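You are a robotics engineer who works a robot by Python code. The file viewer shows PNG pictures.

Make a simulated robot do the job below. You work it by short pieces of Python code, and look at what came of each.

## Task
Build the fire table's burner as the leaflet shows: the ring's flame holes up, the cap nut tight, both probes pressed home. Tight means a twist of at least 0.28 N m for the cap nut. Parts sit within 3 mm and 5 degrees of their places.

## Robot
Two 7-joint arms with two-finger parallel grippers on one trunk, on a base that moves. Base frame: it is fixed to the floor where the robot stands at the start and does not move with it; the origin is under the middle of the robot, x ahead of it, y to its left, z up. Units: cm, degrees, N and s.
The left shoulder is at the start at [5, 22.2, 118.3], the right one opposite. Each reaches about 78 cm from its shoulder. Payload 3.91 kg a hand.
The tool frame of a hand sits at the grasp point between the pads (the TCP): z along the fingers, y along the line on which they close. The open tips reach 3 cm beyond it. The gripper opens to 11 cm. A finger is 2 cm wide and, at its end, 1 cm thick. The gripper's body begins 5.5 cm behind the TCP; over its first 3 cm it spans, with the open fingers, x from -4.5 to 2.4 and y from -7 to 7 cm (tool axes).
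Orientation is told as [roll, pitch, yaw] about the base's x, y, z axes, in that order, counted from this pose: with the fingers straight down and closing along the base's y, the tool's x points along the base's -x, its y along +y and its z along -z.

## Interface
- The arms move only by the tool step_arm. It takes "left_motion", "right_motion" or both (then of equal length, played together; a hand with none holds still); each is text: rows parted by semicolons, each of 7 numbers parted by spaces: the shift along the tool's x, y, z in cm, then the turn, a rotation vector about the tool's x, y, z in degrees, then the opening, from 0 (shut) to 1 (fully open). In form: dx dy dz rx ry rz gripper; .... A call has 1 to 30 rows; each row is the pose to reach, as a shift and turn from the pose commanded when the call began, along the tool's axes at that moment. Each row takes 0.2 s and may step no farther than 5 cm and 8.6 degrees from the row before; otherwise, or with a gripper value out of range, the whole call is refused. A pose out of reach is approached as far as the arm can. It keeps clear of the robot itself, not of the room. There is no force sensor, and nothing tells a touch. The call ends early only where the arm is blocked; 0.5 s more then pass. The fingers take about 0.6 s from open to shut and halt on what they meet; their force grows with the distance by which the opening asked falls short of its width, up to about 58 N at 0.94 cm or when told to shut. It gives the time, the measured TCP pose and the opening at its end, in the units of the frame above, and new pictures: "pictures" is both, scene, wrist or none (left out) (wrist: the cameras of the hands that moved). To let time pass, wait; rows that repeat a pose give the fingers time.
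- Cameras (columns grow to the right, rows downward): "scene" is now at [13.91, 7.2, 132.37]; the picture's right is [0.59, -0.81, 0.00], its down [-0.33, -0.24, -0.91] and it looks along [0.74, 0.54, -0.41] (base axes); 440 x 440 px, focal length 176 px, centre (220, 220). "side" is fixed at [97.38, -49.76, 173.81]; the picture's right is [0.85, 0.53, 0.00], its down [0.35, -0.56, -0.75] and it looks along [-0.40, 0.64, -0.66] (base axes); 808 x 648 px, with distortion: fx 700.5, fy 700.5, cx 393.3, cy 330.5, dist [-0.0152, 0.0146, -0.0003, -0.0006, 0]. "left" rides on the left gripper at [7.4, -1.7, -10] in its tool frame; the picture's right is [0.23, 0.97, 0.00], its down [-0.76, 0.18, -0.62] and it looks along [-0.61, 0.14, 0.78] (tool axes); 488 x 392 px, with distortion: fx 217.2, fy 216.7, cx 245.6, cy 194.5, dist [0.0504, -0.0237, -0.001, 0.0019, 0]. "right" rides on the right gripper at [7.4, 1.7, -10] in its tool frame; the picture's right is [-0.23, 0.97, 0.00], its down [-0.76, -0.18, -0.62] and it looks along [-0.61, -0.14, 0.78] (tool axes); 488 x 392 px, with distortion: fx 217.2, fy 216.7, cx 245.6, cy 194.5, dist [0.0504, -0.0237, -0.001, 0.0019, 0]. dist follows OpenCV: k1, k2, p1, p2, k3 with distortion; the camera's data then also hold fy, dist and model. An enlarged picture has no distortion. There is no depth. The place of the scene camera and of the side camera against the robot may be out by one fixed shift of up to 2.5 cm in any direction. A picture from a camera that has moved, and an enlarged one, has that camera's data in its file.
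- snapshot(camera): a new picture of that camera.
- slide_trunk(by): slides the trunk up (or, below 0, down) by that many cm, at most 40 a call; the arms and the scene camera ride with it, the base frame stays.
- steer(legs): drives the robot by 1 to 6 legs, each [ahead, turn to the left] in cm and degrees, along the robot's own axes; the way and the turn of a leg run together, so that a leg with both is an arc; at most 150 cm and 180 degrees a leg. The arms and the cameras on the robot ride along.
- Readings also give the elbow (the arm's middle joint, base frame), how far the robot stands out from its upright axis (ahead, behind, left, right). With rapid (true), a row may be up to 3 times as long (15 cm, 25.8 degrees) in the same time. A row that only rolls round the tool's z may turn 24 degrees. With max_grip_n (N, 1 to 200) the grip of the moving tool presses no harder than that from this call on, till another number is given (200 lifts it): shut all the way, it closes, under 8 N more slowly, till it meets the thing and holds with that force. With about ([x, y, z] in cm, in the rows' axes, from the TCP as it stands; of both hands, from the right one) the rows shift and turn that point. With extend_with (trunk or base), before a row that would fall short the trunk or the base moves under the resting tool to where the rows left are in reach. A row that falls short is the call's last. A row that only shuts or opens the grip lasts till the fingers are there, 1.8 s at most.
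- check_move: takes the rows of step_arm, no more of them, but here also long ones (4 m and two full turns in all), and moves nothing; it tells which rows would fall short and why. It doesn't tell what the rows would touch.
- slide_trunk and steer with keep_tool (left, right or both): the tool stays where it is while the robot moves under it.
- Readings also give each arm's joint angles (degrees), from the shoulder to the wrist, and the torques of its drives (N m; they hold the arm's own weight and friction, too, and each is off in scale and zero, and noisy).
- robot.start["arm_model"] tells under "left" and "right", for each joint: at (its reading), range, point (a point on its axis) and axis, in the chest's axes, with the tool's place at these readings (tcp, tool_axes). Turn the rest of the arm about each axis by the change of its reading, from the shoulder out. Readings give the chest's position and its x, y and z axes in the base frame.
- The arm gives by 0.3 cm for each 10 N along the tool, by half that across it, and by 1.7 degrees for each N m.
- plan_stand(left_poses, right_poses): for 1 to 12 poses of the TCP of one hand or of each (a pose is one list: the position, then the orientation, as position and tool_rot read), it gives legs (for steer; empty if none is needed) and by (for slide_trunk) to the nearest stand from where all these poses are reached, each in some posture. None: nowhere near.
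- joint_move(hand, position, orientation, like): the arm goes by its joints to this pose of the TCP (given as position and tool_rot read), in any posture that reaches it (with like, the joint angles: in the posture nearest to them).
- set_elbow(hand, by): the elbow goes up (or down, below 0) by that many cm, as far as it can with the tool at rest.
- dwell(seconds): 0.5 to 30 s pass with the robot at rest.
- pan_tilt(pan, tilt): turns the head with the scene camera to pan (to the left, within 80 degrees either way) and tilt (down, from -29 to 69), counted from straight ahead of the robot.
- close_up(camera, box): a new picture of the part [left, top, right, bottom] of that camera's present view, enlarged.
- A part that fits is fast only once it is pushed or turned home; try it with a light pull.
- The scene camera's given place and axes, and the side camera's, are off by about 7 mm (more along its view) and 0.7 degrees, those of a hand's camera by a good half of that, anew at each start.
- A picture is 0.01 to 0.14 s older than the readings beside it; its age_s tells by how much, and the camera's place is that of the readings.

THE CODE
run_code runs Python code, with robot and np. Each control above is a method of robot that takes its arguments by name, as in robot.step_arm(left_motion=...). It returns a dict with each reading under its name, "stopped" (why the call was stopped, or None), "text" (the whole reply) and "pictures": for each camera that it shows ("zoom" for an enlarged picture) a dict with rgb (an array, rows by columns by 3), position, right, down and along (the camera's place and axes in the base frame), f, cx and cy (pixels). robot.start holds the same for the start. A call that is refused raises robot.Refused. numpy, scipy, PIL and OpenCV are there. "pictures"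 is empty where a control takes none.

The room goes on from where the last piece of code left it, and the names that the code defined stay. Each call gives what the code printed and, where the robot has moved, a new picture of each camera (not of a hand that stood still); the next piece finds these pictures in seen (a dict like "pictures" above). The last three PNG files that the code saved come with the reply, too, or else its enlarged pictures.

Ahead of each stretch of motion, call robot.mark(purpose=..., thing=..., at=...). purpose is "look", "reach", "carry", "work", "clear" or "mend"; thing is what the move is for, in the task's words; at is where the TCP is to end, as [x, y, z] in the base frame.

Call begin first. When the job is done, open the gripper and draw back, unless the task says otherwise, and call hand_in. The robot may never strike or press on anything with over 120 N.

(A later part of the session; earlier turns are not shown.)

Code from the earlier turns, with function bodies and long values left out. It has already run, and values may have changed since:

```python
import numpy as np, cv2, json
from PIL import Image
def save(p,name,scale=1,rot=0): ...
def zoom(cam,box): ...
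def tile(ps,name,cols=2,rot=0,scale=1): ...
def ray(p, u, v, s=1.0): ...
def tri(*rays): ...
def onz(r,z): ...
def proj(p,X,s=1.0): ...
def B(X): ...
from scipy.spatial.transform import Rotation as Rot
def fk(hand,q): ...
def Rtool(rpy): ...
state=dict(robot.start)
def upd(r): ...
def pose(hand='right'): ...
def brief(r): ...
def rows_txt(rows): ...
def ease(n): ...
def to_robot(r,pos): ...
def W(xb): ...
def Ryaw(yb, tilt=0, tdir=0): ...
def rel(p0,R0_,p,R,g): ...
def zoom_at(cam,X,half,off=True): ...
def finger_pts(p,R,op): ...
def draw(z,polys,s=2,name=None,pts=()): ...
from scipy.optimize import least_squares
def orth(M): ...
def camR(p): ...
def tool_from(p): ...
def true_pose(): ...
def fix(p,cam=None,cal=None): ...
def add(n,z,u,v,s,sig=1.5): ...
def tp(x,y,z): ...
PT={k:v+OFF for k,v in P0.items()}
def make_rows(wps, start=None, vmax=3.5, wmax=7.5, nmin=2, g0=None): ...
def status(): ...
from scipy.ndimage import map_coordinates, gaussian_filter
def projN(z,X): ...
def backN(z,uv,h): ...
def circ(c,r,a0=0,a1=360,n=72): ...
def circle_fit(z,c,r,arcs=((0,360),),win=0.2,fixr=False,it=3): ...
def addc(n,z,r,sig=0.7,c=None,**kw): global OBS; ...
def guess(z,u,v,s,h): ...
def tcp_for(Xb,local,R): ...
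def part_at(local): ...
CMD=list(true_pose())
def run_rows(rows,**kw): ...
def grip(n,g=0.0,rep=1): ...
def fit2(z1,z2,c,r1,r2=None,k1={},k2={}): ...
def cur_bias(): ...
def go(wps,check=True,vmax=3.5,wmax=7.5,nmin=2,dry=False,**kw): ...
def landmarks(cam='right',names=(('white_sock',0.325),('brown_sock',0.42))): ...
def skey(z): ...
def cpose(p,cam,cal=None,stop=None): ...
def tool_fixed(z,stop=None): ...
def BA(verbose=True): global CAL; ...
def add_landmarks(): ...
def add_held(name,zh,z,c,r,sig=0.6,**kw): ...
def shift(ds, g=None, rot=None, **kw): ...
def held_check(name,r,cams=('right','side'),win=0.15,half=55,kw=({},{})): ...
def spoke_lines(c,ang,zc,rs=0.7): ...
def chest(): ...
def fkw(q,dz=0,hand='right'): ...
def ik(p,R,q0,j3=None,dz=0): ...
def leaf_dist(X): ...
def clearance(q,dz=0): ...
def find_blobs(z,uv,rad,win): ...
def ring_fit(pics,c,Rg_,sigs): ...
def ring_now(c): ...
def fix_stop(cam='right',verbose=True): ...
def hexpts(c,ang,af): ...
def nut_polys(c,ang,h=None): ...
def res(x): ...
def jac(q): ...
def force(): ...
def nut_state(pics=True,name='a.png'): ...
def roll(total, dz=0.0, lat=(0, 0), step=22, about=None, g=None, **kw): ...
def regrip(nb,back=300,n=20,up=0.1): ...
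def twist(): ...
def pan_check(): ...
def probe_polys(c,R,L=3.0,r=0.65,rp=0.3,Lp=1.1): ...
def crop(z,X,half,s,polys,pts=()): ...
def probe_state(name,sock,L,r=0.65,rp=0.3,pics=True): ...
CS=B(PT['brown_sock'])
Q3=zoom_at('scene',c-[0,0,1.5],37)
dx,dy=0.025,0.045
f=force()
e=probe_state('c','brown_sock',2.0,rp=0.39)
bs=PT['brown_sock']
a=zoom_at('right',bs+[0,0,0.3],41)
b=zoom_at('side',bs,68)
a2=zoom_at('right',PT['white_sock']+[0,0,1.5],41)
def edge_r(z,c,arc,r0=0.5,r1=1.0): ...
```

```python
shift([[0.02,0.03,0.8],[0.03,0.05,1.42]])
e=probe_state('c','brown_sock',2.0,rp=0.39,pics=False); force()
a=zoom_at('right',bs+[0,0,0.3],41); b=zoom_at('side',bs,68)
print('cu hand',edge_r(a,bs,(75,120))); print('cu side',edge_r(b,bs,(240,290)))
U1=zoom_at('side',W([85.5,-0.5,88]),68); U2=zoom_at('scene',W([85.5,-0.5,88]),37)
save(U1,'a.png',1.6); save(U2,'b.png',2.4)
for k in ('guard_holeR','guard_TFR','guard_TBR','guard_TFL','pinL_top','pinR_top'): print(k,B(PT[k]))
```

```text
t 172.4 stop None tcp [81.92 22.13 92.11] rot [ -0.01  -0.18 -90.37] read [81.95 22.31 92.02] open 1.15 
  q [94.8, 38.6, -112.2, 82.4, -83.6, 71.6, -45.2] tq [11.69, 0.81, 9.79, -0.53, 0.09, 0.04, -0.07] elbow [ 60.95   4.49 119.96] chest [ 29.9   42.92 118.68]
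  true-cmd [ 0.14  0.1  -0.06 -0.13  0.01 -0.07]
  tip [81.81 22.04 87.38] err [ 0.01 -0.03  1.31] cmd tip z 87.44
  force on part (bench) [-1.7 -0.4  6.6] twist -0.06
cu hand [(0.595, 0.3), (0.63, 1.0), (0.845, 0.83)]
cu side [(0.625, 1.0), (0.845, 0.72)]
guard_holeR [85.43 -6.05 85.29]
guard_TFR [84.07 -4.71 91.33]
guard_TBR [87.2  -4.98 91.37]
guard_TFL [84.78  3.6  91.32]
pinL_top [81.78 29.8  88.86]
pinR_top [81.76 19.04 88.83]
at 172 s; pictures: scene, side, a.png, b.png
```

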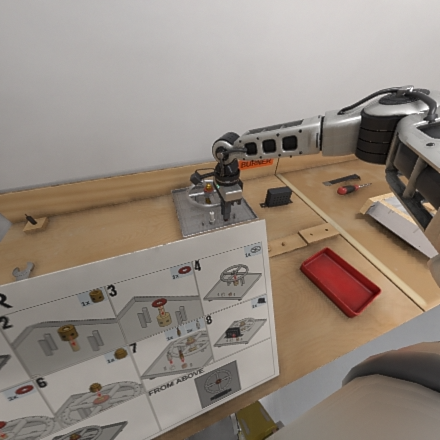

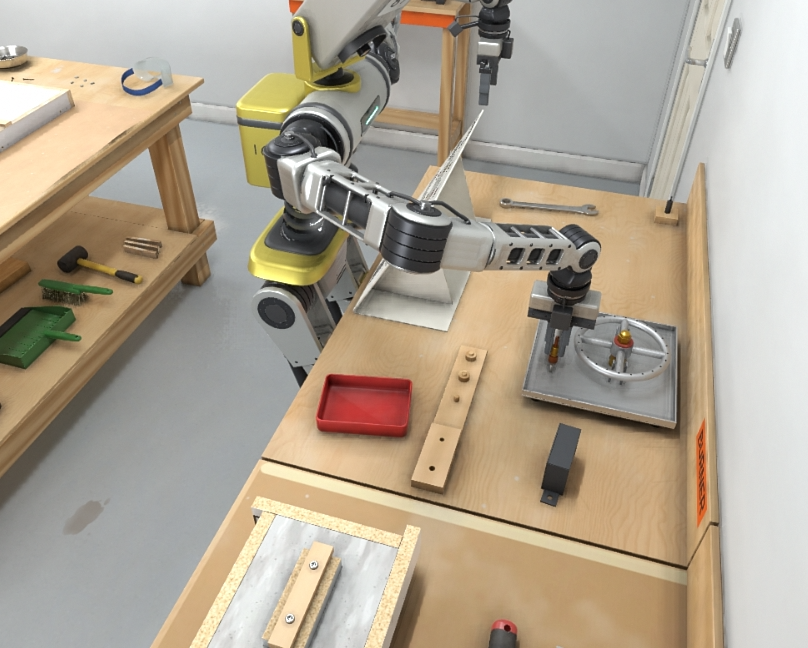

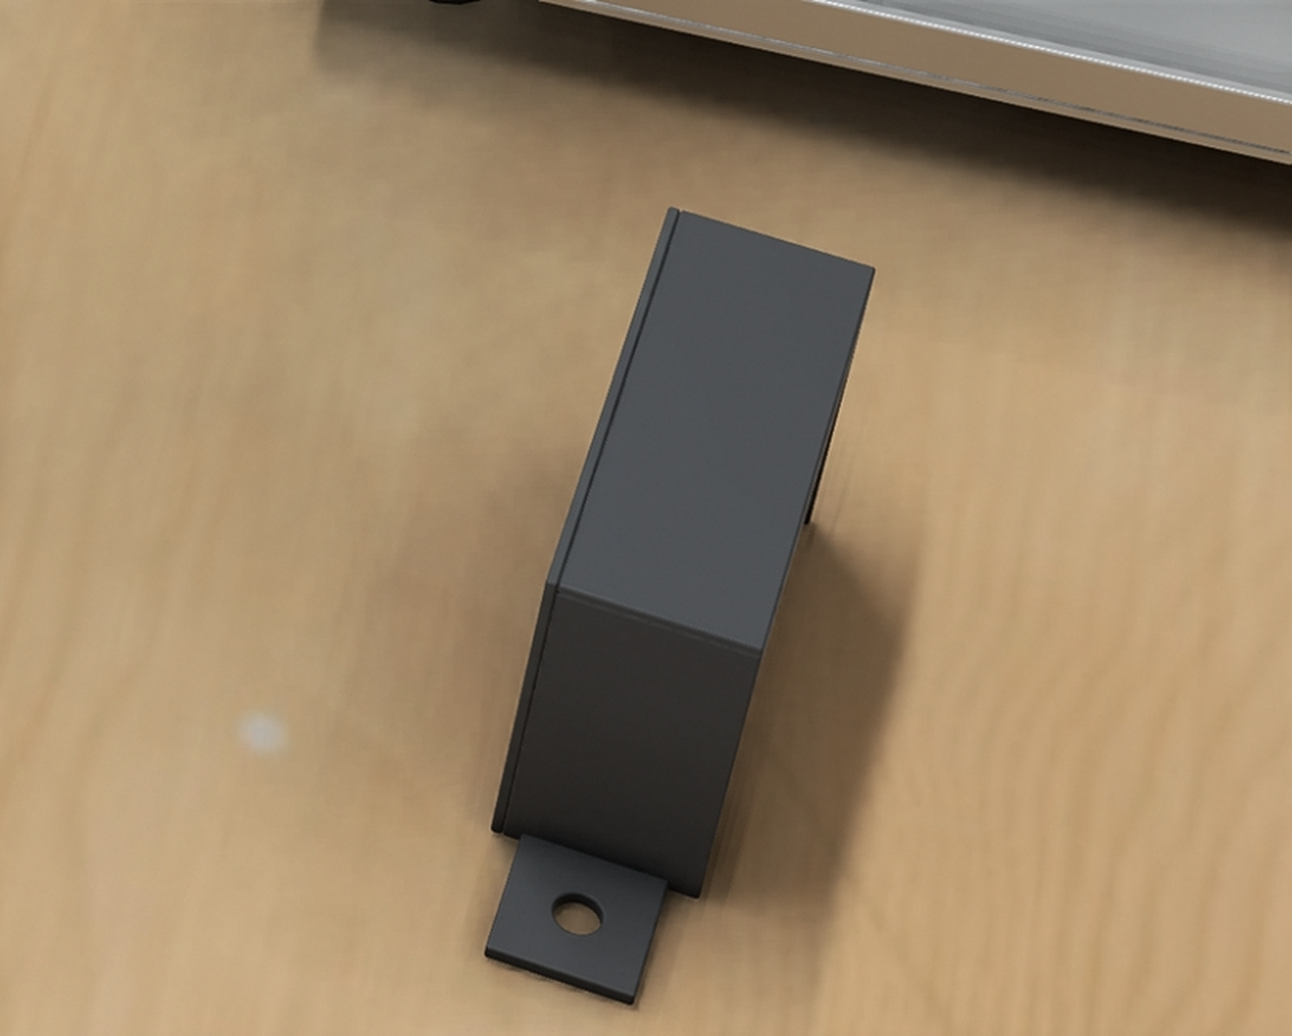

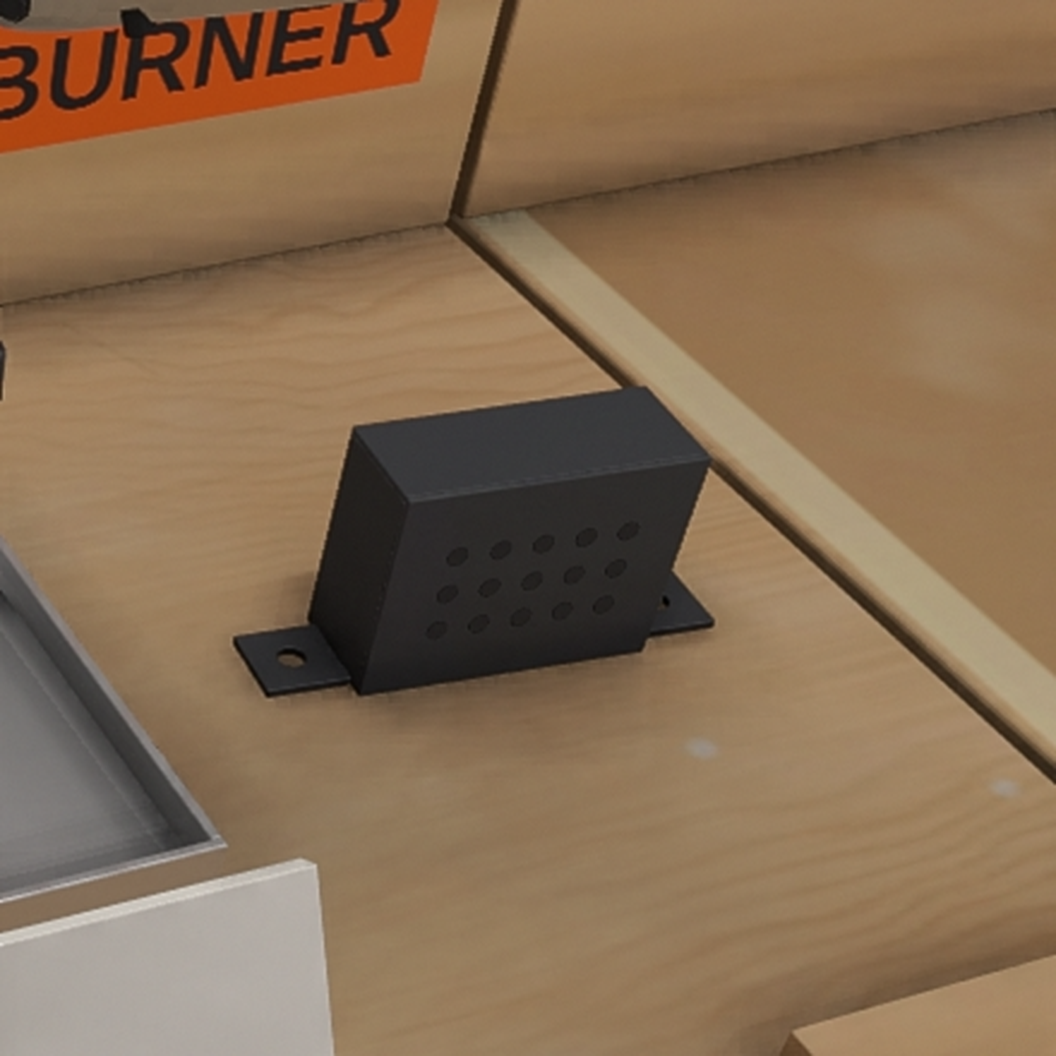

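```python
import inspect
status()
```

```text
t 172.4 stop None tcp [81.92 22.13 92.11] rot [ -0.01  -0.18 -90.37] read [81.95 22.31 92.02] open 1.15 
  q [94.8, 38.6, -112.2, 82.4, -83.6, 71.6, -45.2] tq [11.69, 0.81, 9.79, -0.53, 0.09, 0.04, -0.07] elbow [ 60.95   4.49 119.96] chest [ 29.9   42.92 118.68]
at 172 s; pictures: none, as the robot has not moved
```

```python
G0=W([86.0,-0.65,88.2])
V1=zoom_at('side',G0,68); V2=zoom_at('scene',G0,37)
print(V1['rgb'].shape,V2['rgb'].shape)
Image.fromarray(V1['rgb']).resize((int(V1['rgb'].shape[1]*1.6),int(V1['rgb'].shape[0]*1.6)),Image.LANCZOS).save('a.png')
Image.fromarray(V2['rgb']).resize((int(V2['rgb'].shape[1]*2.4),int(V2['rgb'].shape[0]*2.4)),Image.LANCZOS).save('b.png')
Image.fromarray(robot.snapshot(camera='side')['pictures']['side']['rgb']).save('c.png')
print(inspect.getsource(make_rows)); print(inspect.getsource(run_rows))
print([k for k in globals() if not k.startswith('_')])
```

```text
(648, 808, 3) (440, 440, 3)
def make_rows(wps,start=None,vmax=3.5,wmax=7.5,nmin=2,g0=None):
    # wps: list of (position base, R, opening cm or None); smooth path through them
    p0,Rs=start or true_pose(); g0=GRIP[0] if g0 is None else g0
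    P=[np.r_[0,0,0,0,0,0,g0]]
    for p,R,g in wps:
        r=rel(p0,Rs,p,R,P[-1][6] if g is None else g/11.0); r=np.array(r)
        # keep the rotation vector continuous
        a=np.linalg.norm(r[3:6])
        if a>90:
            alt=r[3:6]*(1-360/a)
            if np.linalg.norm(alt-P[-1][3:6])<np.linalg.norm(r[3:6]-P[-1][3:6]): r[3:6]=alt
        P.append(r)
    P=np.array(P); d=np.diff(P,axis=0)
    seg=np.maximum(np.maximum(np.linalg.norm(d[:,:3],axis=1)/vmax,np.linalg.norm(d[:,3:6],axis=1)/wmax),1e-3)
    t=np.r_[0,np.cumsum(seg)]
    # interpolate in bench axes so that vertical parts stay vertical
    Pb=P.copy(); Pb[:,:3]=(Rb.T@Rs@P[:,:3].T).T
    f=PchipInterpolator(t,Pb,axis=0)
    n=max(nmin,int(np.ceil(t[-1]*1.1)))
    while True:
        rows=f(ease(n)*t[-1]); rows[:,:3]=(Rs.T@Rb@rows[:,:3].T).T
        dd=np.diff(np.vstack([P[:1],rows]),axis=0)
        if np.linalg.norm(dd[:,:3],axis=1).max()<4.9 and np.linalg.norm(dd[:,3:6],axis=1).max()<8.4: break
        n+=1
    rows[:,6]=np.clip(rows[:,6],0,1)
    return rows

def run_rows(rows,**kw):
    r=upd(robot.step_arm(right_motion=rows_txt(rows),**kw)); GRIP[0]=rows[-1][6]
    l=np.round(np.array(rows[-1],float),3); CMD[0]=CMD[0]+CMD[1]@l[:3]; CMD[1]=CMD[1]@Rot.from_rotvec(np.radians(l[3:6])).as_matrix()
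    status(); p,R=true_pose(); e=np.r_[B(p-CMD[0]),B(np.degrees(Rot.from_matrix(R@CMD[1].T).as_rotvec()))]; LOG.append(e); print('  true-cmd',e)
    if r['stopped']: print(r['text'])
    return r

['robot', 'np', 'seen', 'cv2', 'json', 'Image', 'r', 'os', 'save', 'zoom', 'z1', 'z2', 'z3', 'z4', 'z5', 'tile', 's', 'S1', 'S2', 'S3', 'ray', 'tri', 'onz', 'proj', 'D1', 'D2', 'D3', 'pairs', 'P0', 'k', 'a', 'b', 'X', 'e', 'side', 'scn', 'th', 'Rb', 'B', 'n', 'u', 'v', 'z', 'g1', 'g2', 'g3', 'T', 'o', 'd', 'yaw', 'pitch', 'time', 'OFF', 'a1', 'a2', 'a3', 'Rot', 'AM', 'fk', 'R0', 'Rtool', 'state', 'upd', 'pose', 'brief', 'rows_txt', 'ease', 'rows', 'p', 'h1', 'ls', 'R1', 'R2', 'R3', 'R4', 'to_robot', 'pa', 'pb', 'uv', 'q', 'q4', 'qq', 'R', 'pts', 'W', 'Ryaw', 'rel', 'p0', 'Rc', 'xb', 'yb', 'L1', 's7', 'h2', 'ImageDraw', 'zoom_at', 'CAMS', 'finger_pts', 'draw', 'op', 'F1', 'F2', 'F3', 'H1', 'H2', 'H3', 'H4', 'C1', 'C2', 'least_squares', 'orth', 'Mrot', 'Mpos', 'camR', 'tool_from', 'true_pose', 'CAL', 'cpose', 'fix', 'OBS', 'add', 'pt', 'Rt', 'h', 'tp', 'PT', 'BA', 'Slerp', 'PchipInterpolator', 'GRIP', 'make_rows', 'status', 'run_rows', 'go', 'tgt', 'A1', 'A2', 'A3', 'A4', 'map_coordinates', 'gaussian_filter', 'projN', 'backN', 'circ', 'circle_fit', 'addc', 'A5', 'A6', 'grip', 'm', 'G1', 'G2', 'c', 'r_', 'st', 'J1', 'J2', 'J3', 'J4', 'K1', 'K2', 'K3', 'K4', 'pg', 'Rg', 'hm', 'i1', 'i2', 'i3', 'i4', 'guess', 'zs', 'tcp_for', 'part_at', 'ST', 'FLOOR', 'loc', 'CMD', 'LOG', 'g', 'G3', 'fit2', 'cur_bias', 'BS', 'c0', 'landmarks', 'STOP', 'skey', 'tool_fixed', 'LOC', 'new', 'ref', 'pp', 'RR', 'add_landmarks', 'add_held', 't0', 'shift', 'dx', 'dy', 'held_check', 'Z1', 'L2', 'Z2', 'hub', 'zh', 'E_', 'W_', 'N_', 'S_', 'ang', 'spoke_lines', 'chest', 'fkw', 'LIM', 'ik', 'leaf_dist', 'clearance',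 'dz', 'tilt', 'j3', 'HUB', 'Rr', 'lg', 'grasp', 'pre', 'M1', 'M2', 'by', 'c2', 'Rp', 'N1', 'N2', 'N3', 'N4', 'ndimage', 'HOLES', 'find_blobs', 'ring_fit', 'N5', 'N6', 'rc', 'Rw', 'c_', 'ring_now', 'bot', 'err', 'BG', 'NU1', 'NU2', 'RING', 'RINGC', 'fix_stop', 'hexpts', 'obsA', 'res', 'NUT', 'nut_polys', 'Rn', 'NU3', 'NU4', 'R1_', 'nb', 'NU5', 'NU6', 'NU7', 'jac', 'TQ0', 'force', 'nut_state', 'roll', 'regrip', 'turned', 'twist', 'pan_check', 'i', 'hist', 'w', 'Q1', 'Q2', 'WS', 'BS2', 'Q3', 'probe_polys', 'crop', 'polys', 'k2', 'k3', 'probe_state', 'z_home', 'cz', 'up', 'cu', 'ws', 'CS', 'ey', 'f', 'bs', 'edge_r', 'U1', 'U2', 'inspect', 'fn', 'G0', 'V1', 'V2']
at 172 s; pictures: a.png, b.png, c.png
```

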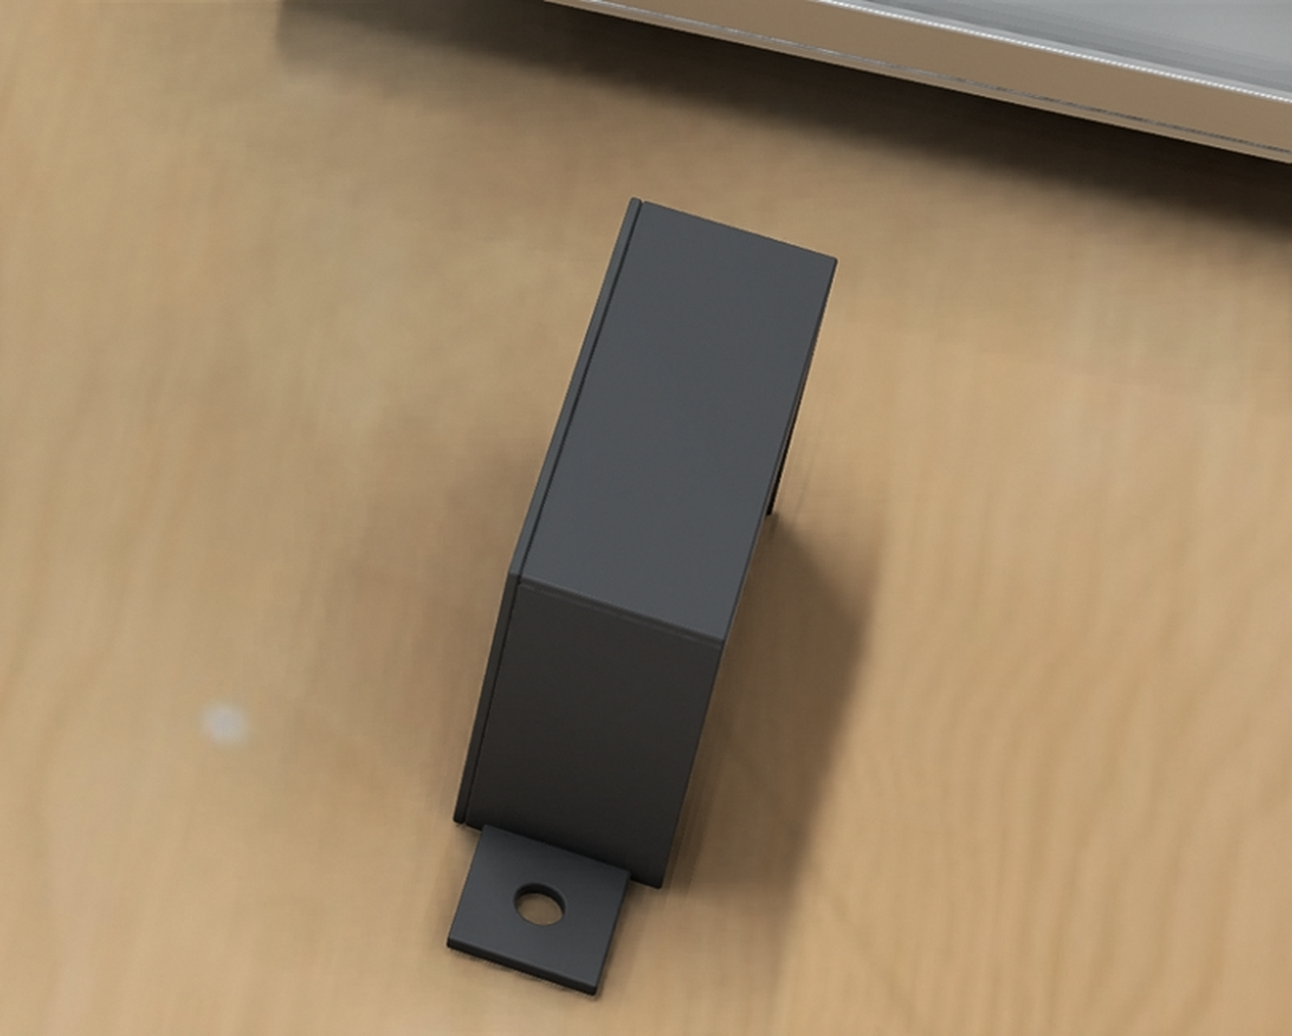

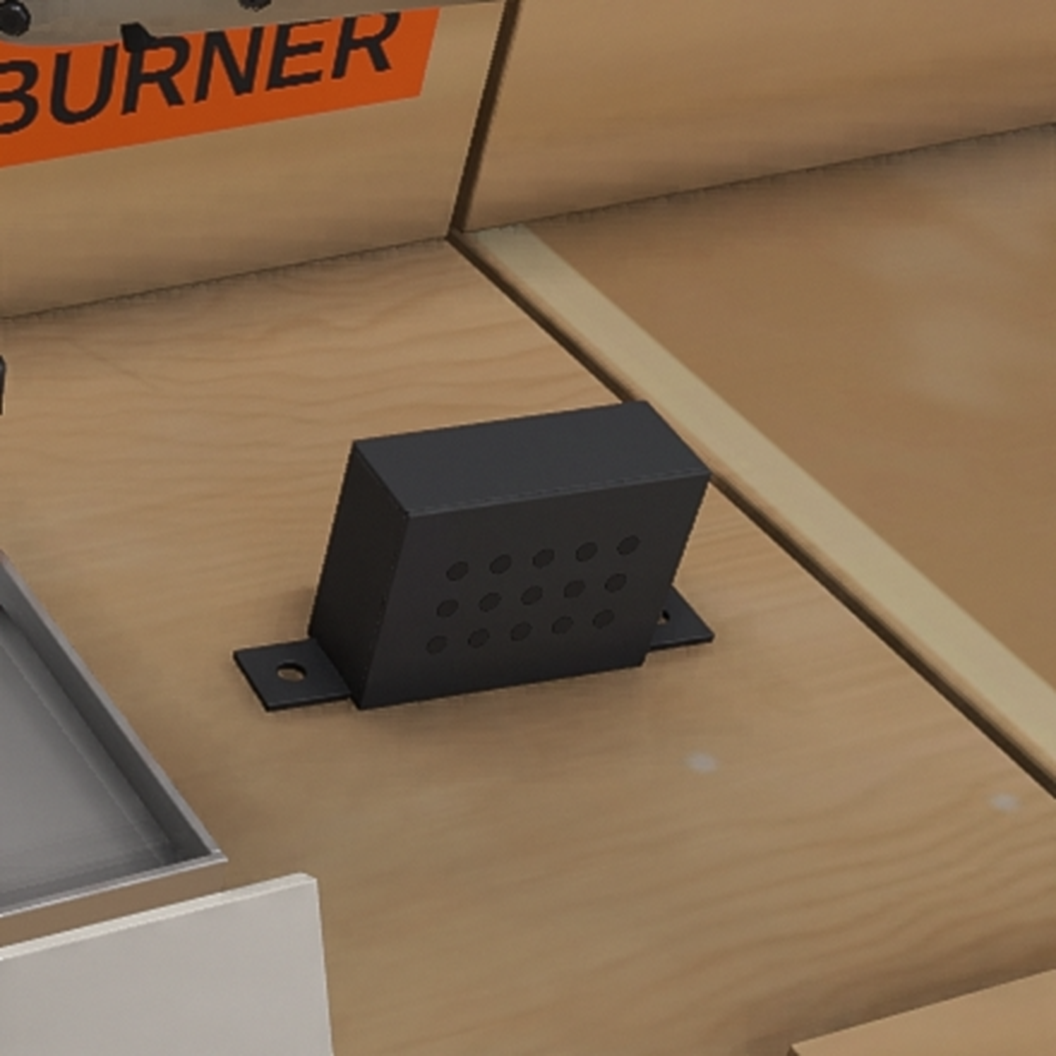

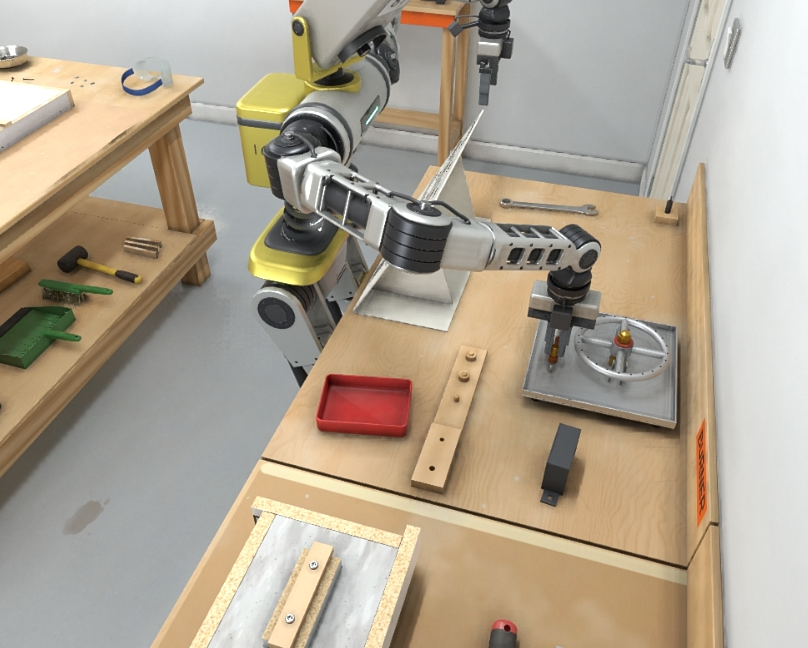

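```python
def gpts(s):
    xf,xb,hl,H,hs,tt,tw,te=s
    return dict(TFL=(xf,hl,H),TBL=(xb,hl,H),TBR=(xb,-hl,H),TFR=(xf,-hl,H),HR=(0,-hs,tt),HL=(0,hs,tt),
      BFR=(xf,-hl,0),BBR=(xb,-hl,0),BBL=(xb,hl,0),BFL=(xf,hl,0),RF=(-tw,-te,tt),RB=(tw,-te,tt),LF=(-tw,te,tt),LB=(tw,te,tt),RFi=(-tw,-hl,tt),RBi=(tw,-hl,tt),LFi=(-tw,hl,tt),LBi=(tw,hl,tt))
obsG=[(V1,1.6,dict(TFL=(634,198),TBL=(837,260),TBR=(723,643),TFR=(509,572),HR=(539,904),RF=(447,940),RB=(596,988),BFR=(454,821),BBR=(661,887),BBL=(771,514),RFi=(485,825),RBi=(629,872))),
      (V2,2.4,dict(TFL=(409,516),TBL=(354,441),TBR=(645,401),TFR=(710,474),HL=(291,672),LB=(233,651),LF=(268,707),BFL=(360,708),BFR=(641,665),RF=(714,636)))]
def gpose(x): return np.array(x[:3]),Rot.from_euler('xyz',x[3:6],degrees=True).as_matrix()
def res(x):
    c,Rg_=gpose([x[0],x[1],x[2],0,0,x[3]]); P=gpts(x[4:12]); out=[]
    for i,(z,s,ob) in enumerate(obsG):
        zf=fix(z)
        for k,uv in ob.items(): out+=list((np.array(proj(zf,W(c+Rg_@np.array(P[k])),s))-uv+x[12+2*i:14+2*i])/2)
    return np.r_[out,x[12:]/4]
sol=least_squares(res,[85.9,-0.65,85.05,-4.9,-1.5,1.6,4.15,6.25,5.4,.2,1.1,6.4,0,0,0,0]); print(sol.x.round(3),np.sqrt((sol.fun**2).mean())); print(sol.fun.round(1))
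GS=sol.x[4:12].copy(); GP0=np.r_[sol.x[:3],0,0,sol.x[3]]
def guard_polys(c,Rg_):
    P={k:W(c+Rg_@np.array(v)) for k,v in gpts(GS).items()}
    L=[['TFL','TBL','TBR','TFR','TFL'],['BFL','BBL','BBR','BFR','BFL'],['TFL','BFL'],['TFR','BFR'],['TBL','BBL'],['TBR','BBR'],['RFi','RF','RB','RBi'],['LFi','LF','LB','LBi']]
    out=[[P[k] for k in l] for l in L]
    for sg in(-1,1): out.append([W(c+Rg_@np.array([0.38*np.cos(a),sg*GS[4]+0.38*np.sin(a),GS[5]])) for a in np.linspace(0,2*np.pi,25)])
    return out
draw(fix(V1),guard_polys(*gpose(GP0)),1.6,'a.png'); draw(fix(V2),guard_polys(*gpose(GP0)),2.4,'b.png')
print({k:(B(v) if np.shape(v)==(3,) else v) for k,v in PT.items()})
```

```text
[85.99 -0.68 85.04 -5.92 -1.66  1.67  4.15  6.31  5.35  0.18  1.18  6.56 -0.5   0.11 -0.58 -0.93] 0.5270842316330879
[-0.3  1.1  0.2  0.8  0.5 -1.   0.4  0.2  0.1  0.6  0.2 -0.3 -0.7  0.5 -0.2 -0.3 -0.9  0.9  0.3 -1.7 -0.  -0.6  0.5 -0.1  0.3 -0.1 -0.5 -0.2 -0.1
 -0.2  0.3 -0.6  0.7 -0.   0.3  0.1 -0.  -0.4 -0.8  0.8  0.1  0.2 -0.2  0.4 -0.1  0.  -0.1 -0.2]
{'stud_top': array([92.81, 24.41, 93.77]), 'white_sock': array([81.82, 26.82, 88.7 ]), 'brown_sock': array([81.81, 22.02, 88.69]), 'pinL_top': array([81.78, 29.8 , 88.86]), 'pinR_top': array([81.76, 19.04, 88.83]), 'pan_FL': array([77.9 , 36.74, 88.48]), 'pan_FR': array([77.85, 11.99, 88.48]), 'pan_BL': array([102.75,  36.81,  88.47]), 'pan_BR': array([102.68,  12.  ,  88.56]), 'g1': array([67.44, 19.8 , 87.03]), 'g2': array([67.44, 14.3 , 87.04]), 'mixer_top': array([67.31,  6.24, 88.41]), 'nut_top': array([67.27, 10.45, 87.83]), 'white_tip': array([67.4 , -1.21, 91.04]), 'white_top': array([67.41, -1.2 , 89.77]), 'cu_tip': array([67.38, -7.19, 91.03]), 'cu_top': array([67.36, -7.17, 88.79]), 'guard_holeR': array([85.43, -6.05, 85.29]), 'guard_TFR':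 array([84.07, -4.71, 91.33]), 'guard_TBR': array([87.2 , -4.98, 91.37]), 'guard_TFL': array([84.78,  3.6 , 91.32]), 'block_FR': array([ 64.92, -10.15,  86.78]), 'block_BR': array([ 69.82, -10.17,  86.8 ]), 'block_FRb': array([ 64.95, -10.16,  85.16]), 'strip_FL': array([65.02, 22.76, 85.73]), 'strip_BL': array([69.9 , 22.73, 85.8 ]), 'held1': array([ 92.54,  24.02, 100.22]), 'held0': array([67.39,  6.26, 88.35]), 'hE': array([86.62, 56.63, 86.88]), 'hS': array([80.17, 48.21, 86.89]), 'hub': array([79.18, 55.68, 87.37])}
at 172 s; pictures: a.png, b.png
```

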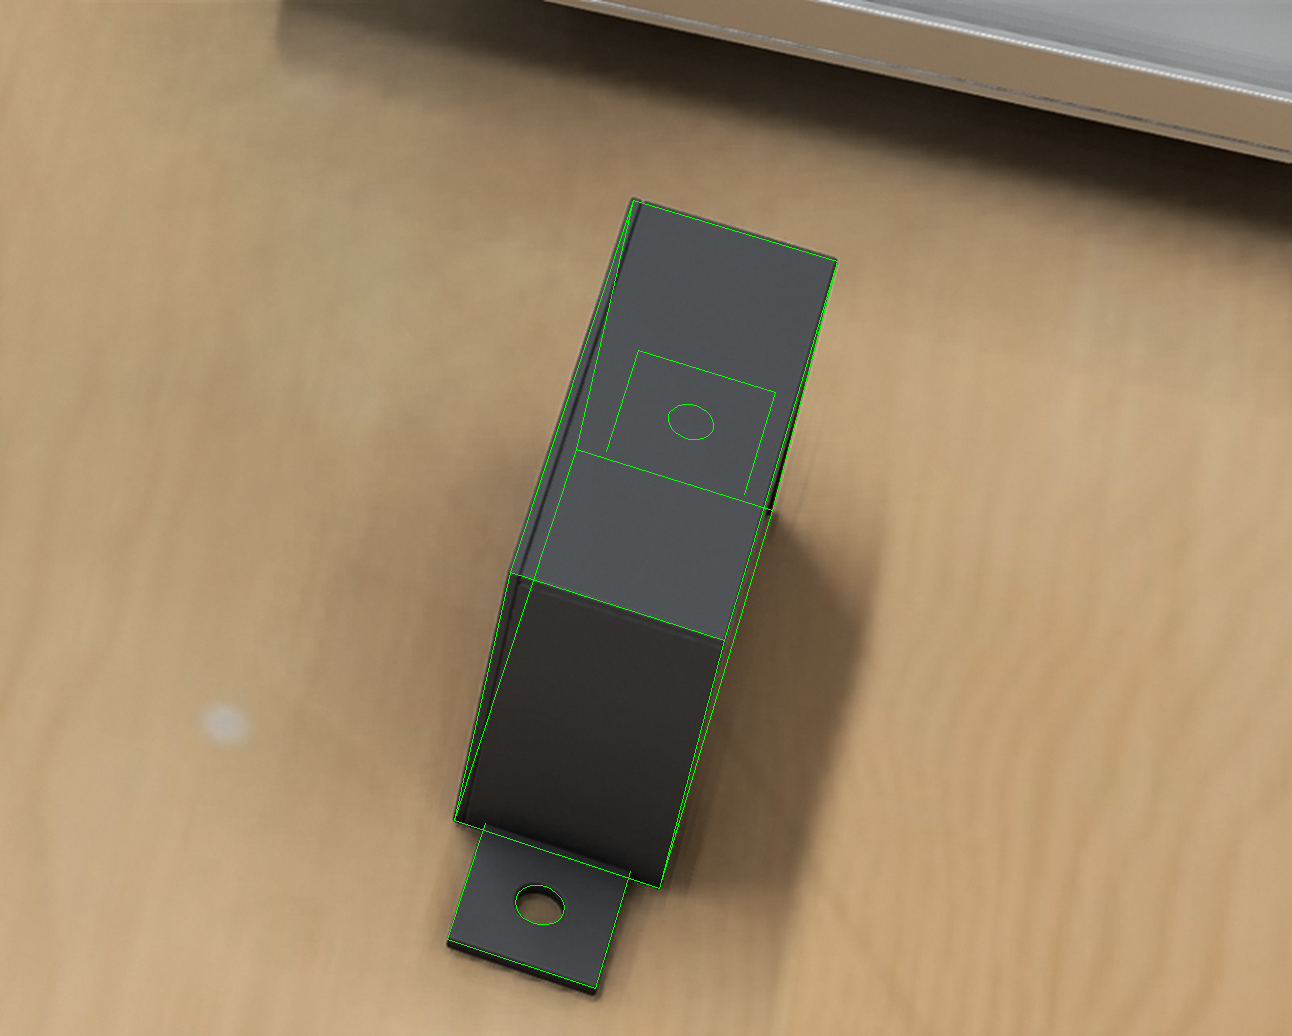

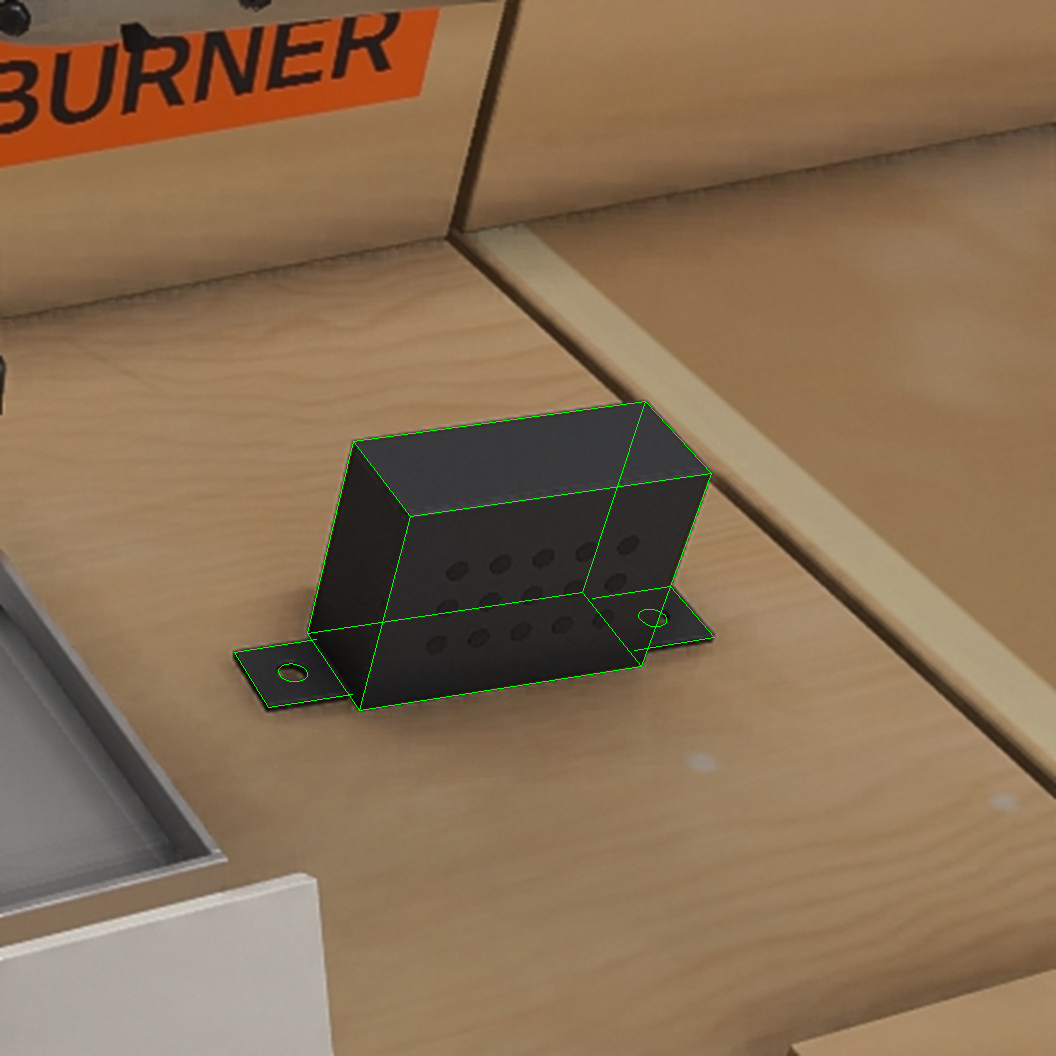

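```python
Rgd=Ryaw(-185.9)
bz=[0.05,0.1,0.17,0.05,0.05,0.15]
gp=np.array([85.99,-0.68,91.5])
robot.mark(purpose='clear',thing='copper probe',at=list(W([81.92,22.13,96.8])))
grip(35,2.1/11)
robot.mark(purpose='reach',thing='guard',at=list(W(gp)))
wps=[(W([81.92,22.13,96.9]),Ryaw(-90.3),2.1),(W([83.2,14.5,98.2]),Ryaw(-120),5.5,bz),(W(gp+[0,0,4.2]),Rgd,10.4,bz),(W(gp),Rgd,10.4,bz)]
rows=go(wps,vmax=2.6,dry=True)
for r_ in rows: print(B(CMD[0]+CMD[1]@r_[:3]).round(1),r_[3:].round(2))
```

```text
t 173.1 stop None tcp [81.87 22.17 92.4 ] rot [ -0.06  -0.07 -90.41] read [81.86 22.25 92.46] open 2.14 
  q [95.0, 38.6, -112.0, 82.4, -83.4, 71.9, -45.4] tq [9.54, -0.97, 7.51, -0.94, 0.08, -0.14, -0.04] elbow [ 60.79   4.51 119.94] chest [ 29.98  42.91 118.84]
  true-cmd [ 0.09  0.14  0.22 -0.02  0.06 -0.11]
24 every row is in reach
[81.8 22.  93.4] [-0.02  0.02 -0.06  0.19]
[81.8 22.  94.9] [-0.04  0.05 -0.1   0.19]
[81.8 22.  96.2] [-0.05  0.07 -0.11  0.19]
[81.8 21.9 96.8] [-0.06  0.07  0.05  0.19]
[82.  21.3 97.2] [-0.05  0.06  2.33  0.22]
[82.2 20.1 97.5] [-0.05  0.05  7.12  0.27]
[82.5 18.4 97.8] [-0.05  0.04 13.83  0.34]
[82.8 16.5 98. ] [-0.05  0.02 21.46  0.42]
[83.1 14.7 98. ] [-0.05  0.01 28.68  0.49]
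[83.4 13.1 98. ] [-0.05  0.01 35.21  0.54]
[83.7 11.3 98. ] [-0.05  0.02 42.69  0.6 ]
[84.   9.5 97.9] [-0.05  0.02 50.81  0.66]
[84.4  7.5 97.7] [-0.04  0.02 59.18  0.71]
[84.7  5.6 97.6] [-0.04  0.03 67.38  0.77]
[85.1  3.9 97.3] [-0.04  0.03 75.01  0.82]
[85.4  2.4 97.1] [-0.04  0.03 81.74  0.86]
[85.6  1.1 96.8] [-0.04  0.04 87.3   0.89]
[85.8  0.2 96.5] [-0.04  0.04 91.49  0.92]
[85.9 -0.4 96.1] [-0.04  0.04 94.24  0.94]
[85.9 -0.7 95.7] [-0.04  0.04 95.57  0.94]
[85.9 -0.8 95.2] [-0.04  0.04 95.75  0.95]
[85.9 -0.8 94. ] [-0.04  0.04 95.75  0.95]
[85.9 -0.8 92.5] [-0.04  0.04 95.75  0.95]
[85.9 -0.8 91.3] [-0.04  0.04 95.75  0.95]
at 173 s; pictures: scene, right, side
```

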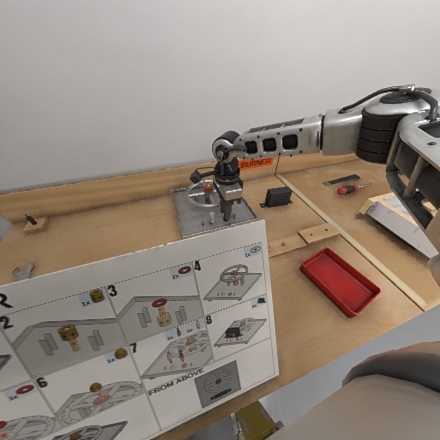

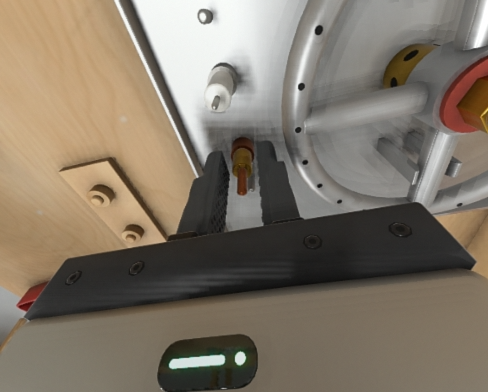

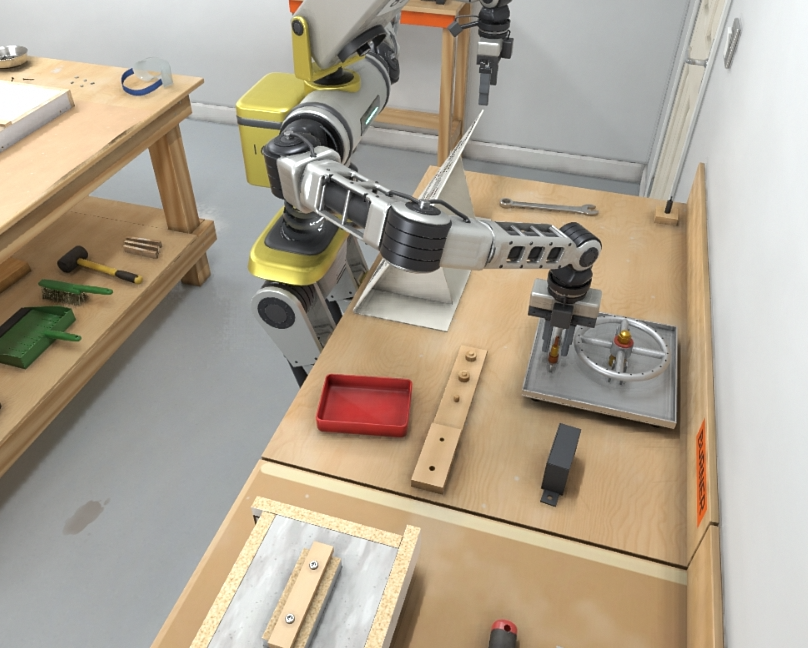

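```python
go(wps,vmax=2.6)
p,R=true_pose()
V3=zoom_at('side',G0+[0,0,1],68); V4=zoom_at('right',G0,130)
draw(fix(V3),guard_polys(*gpose(GP0))+finger_pts(p,R,state['right_opening']),1.3,'a.png')
draw(fix(V4),guard_polys(*gpose(GP0))+finger_pts(p,R,state['right_opening']),2.2,'b.png')
```

```text
t 178.4 stop None tcp [85.76 -0.81 91.53] rot [ -0.13  -0.06 174.06] read [85.97 -0.66 91.35] open 10.35 
  q [90.3, 46.6, -114.3, 46.9, -72.8, 72.8, 5.9] tq [9.84, 0.61, 5.6, -1.31, -0.11, -0.28, 0.04] elbow [ 58.29   1.15 118.61] chest [ 29.94  42.82 119.25]
  true-cmd [-0.18 -0.03  0.2   0.19  0.1   0.11]
at 178 s; pictures: scene, right, side, a.png, b.png
```

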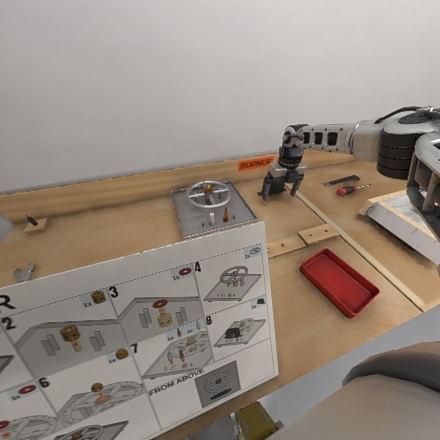

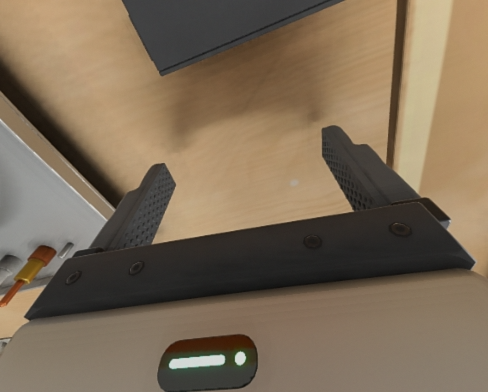

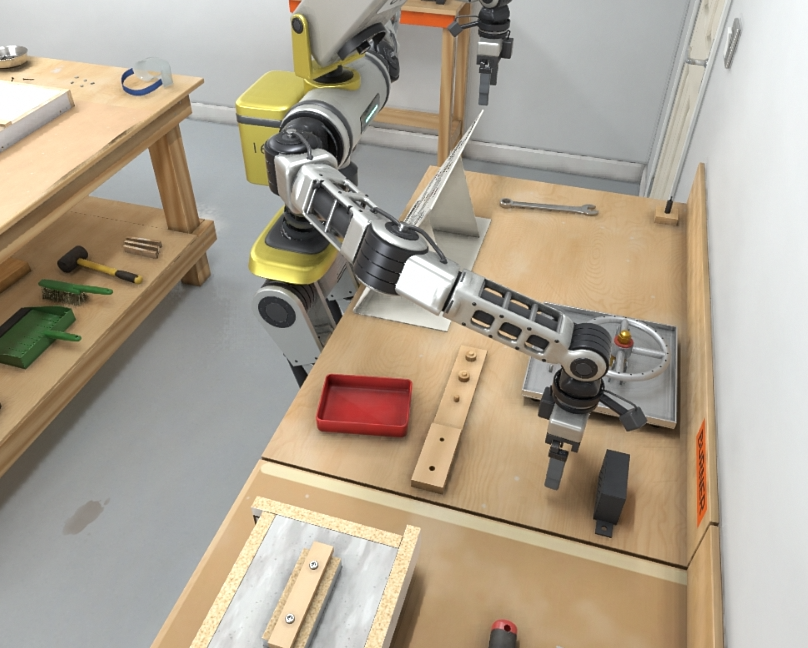

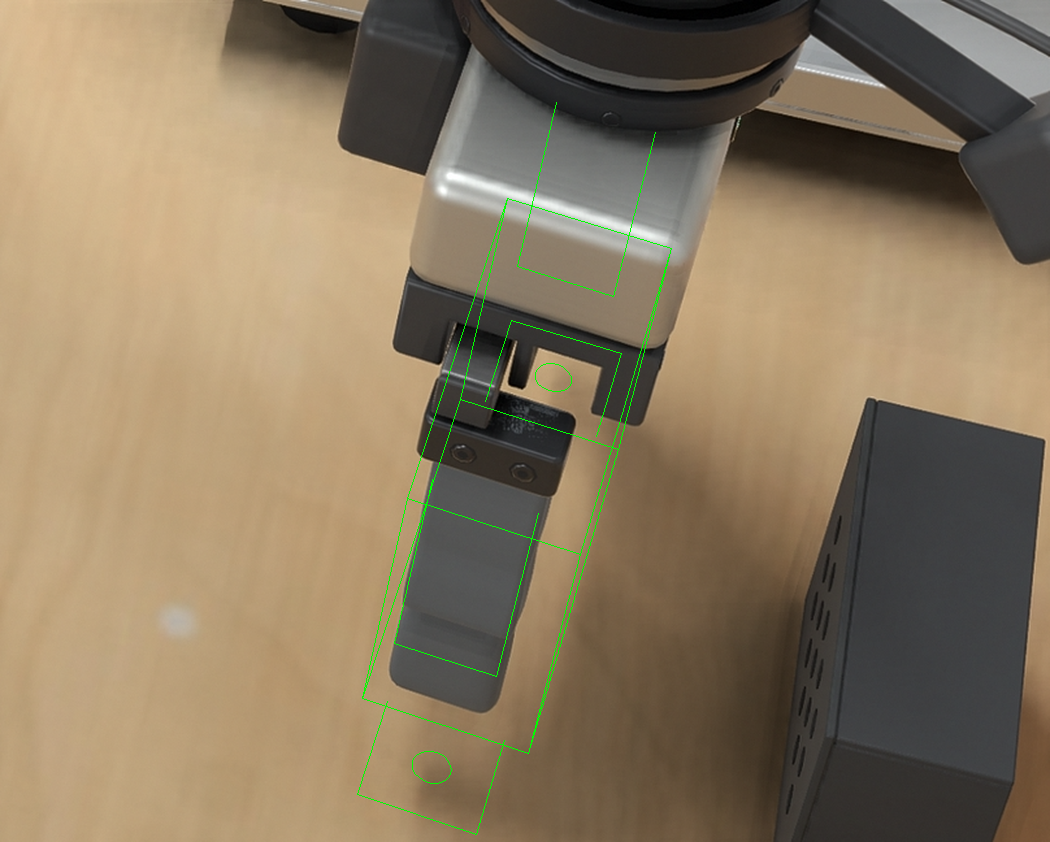

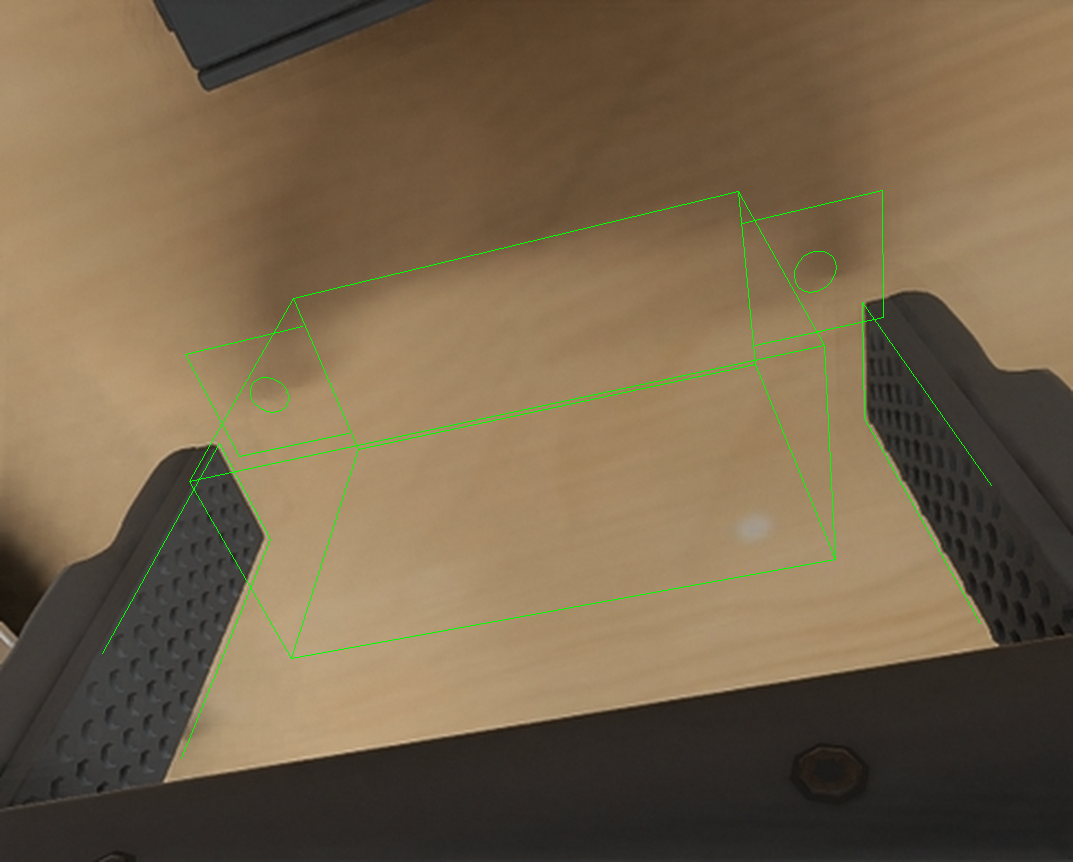

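```python
G1_=W([94,-2.5,88.2])
V5=zoom_at('side',G1_,68); V6=zoom_at('scene',G1_,37); V7=zoom_at('side',W([88,24.4,90]),90)
def big(z,s,n): Image.fromarray(z['rgb']).resize((int(z['rgb'].shape[1]*s),int(z['rgb'].shape[0]*s)),Image.LANCZOS).save(n)
big(V5,1.6,'a.png'); big(V6,2.4,'b.png')
V8=zoom_at('scene',W([87,24.4,90]),37); big(V8,2.4,'c.png')
print(state['text'])
```

```text
clock: 178.4
left_position: [33.78, 93.37, 112.29]
left_tool_rot: [0.0, -0.1, 16.5]
left_opening: 10.99
left_joint angles: [31.7, 112.1, -16.1, 126.3, 115.3, -92.3, 27.7]
left_joint torques: [3.32, 7.41, 5.38, -2.24, 0.01, 0.01, 0.02]
left_elbow: [5.56, 97.16, 129.26]
right_position: [83.47, 20.6, 91.35]
right_tool_rot: [-0.1, 0.0, -171.8]
right_opening: 10.35
right_joint angles: [90.3, 46.6, -114.3, 46.9, -72.8, 72.8, 5.9]
right_joint torques: [9.84, 0.61, 5.6, -1.31, -0.11, -0.28, 0.04]
right_elbow: [56.2, 15.51, 118.61]
right joints allow a turn about the tool's z of: [170.0, -180.0]
trunk travel left (down, up): [-43.3, 4.9]
robot x, y, heading: [18.63, 49.02, 16.5]
stands out: [64.1, 29.3, 57.1, 52.4]
chest position: [18.44, 48.89, 119.25]
chest axes: [[0.9591, 0.2832, 0.0001], [-0.2832, 0.9591, 0.0], [-0.0001, 0.0, 1.0]]
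head pan, tilt: [-22.0, 44.9]
at 178 s; pictures: a.png, b.png, c.png
```

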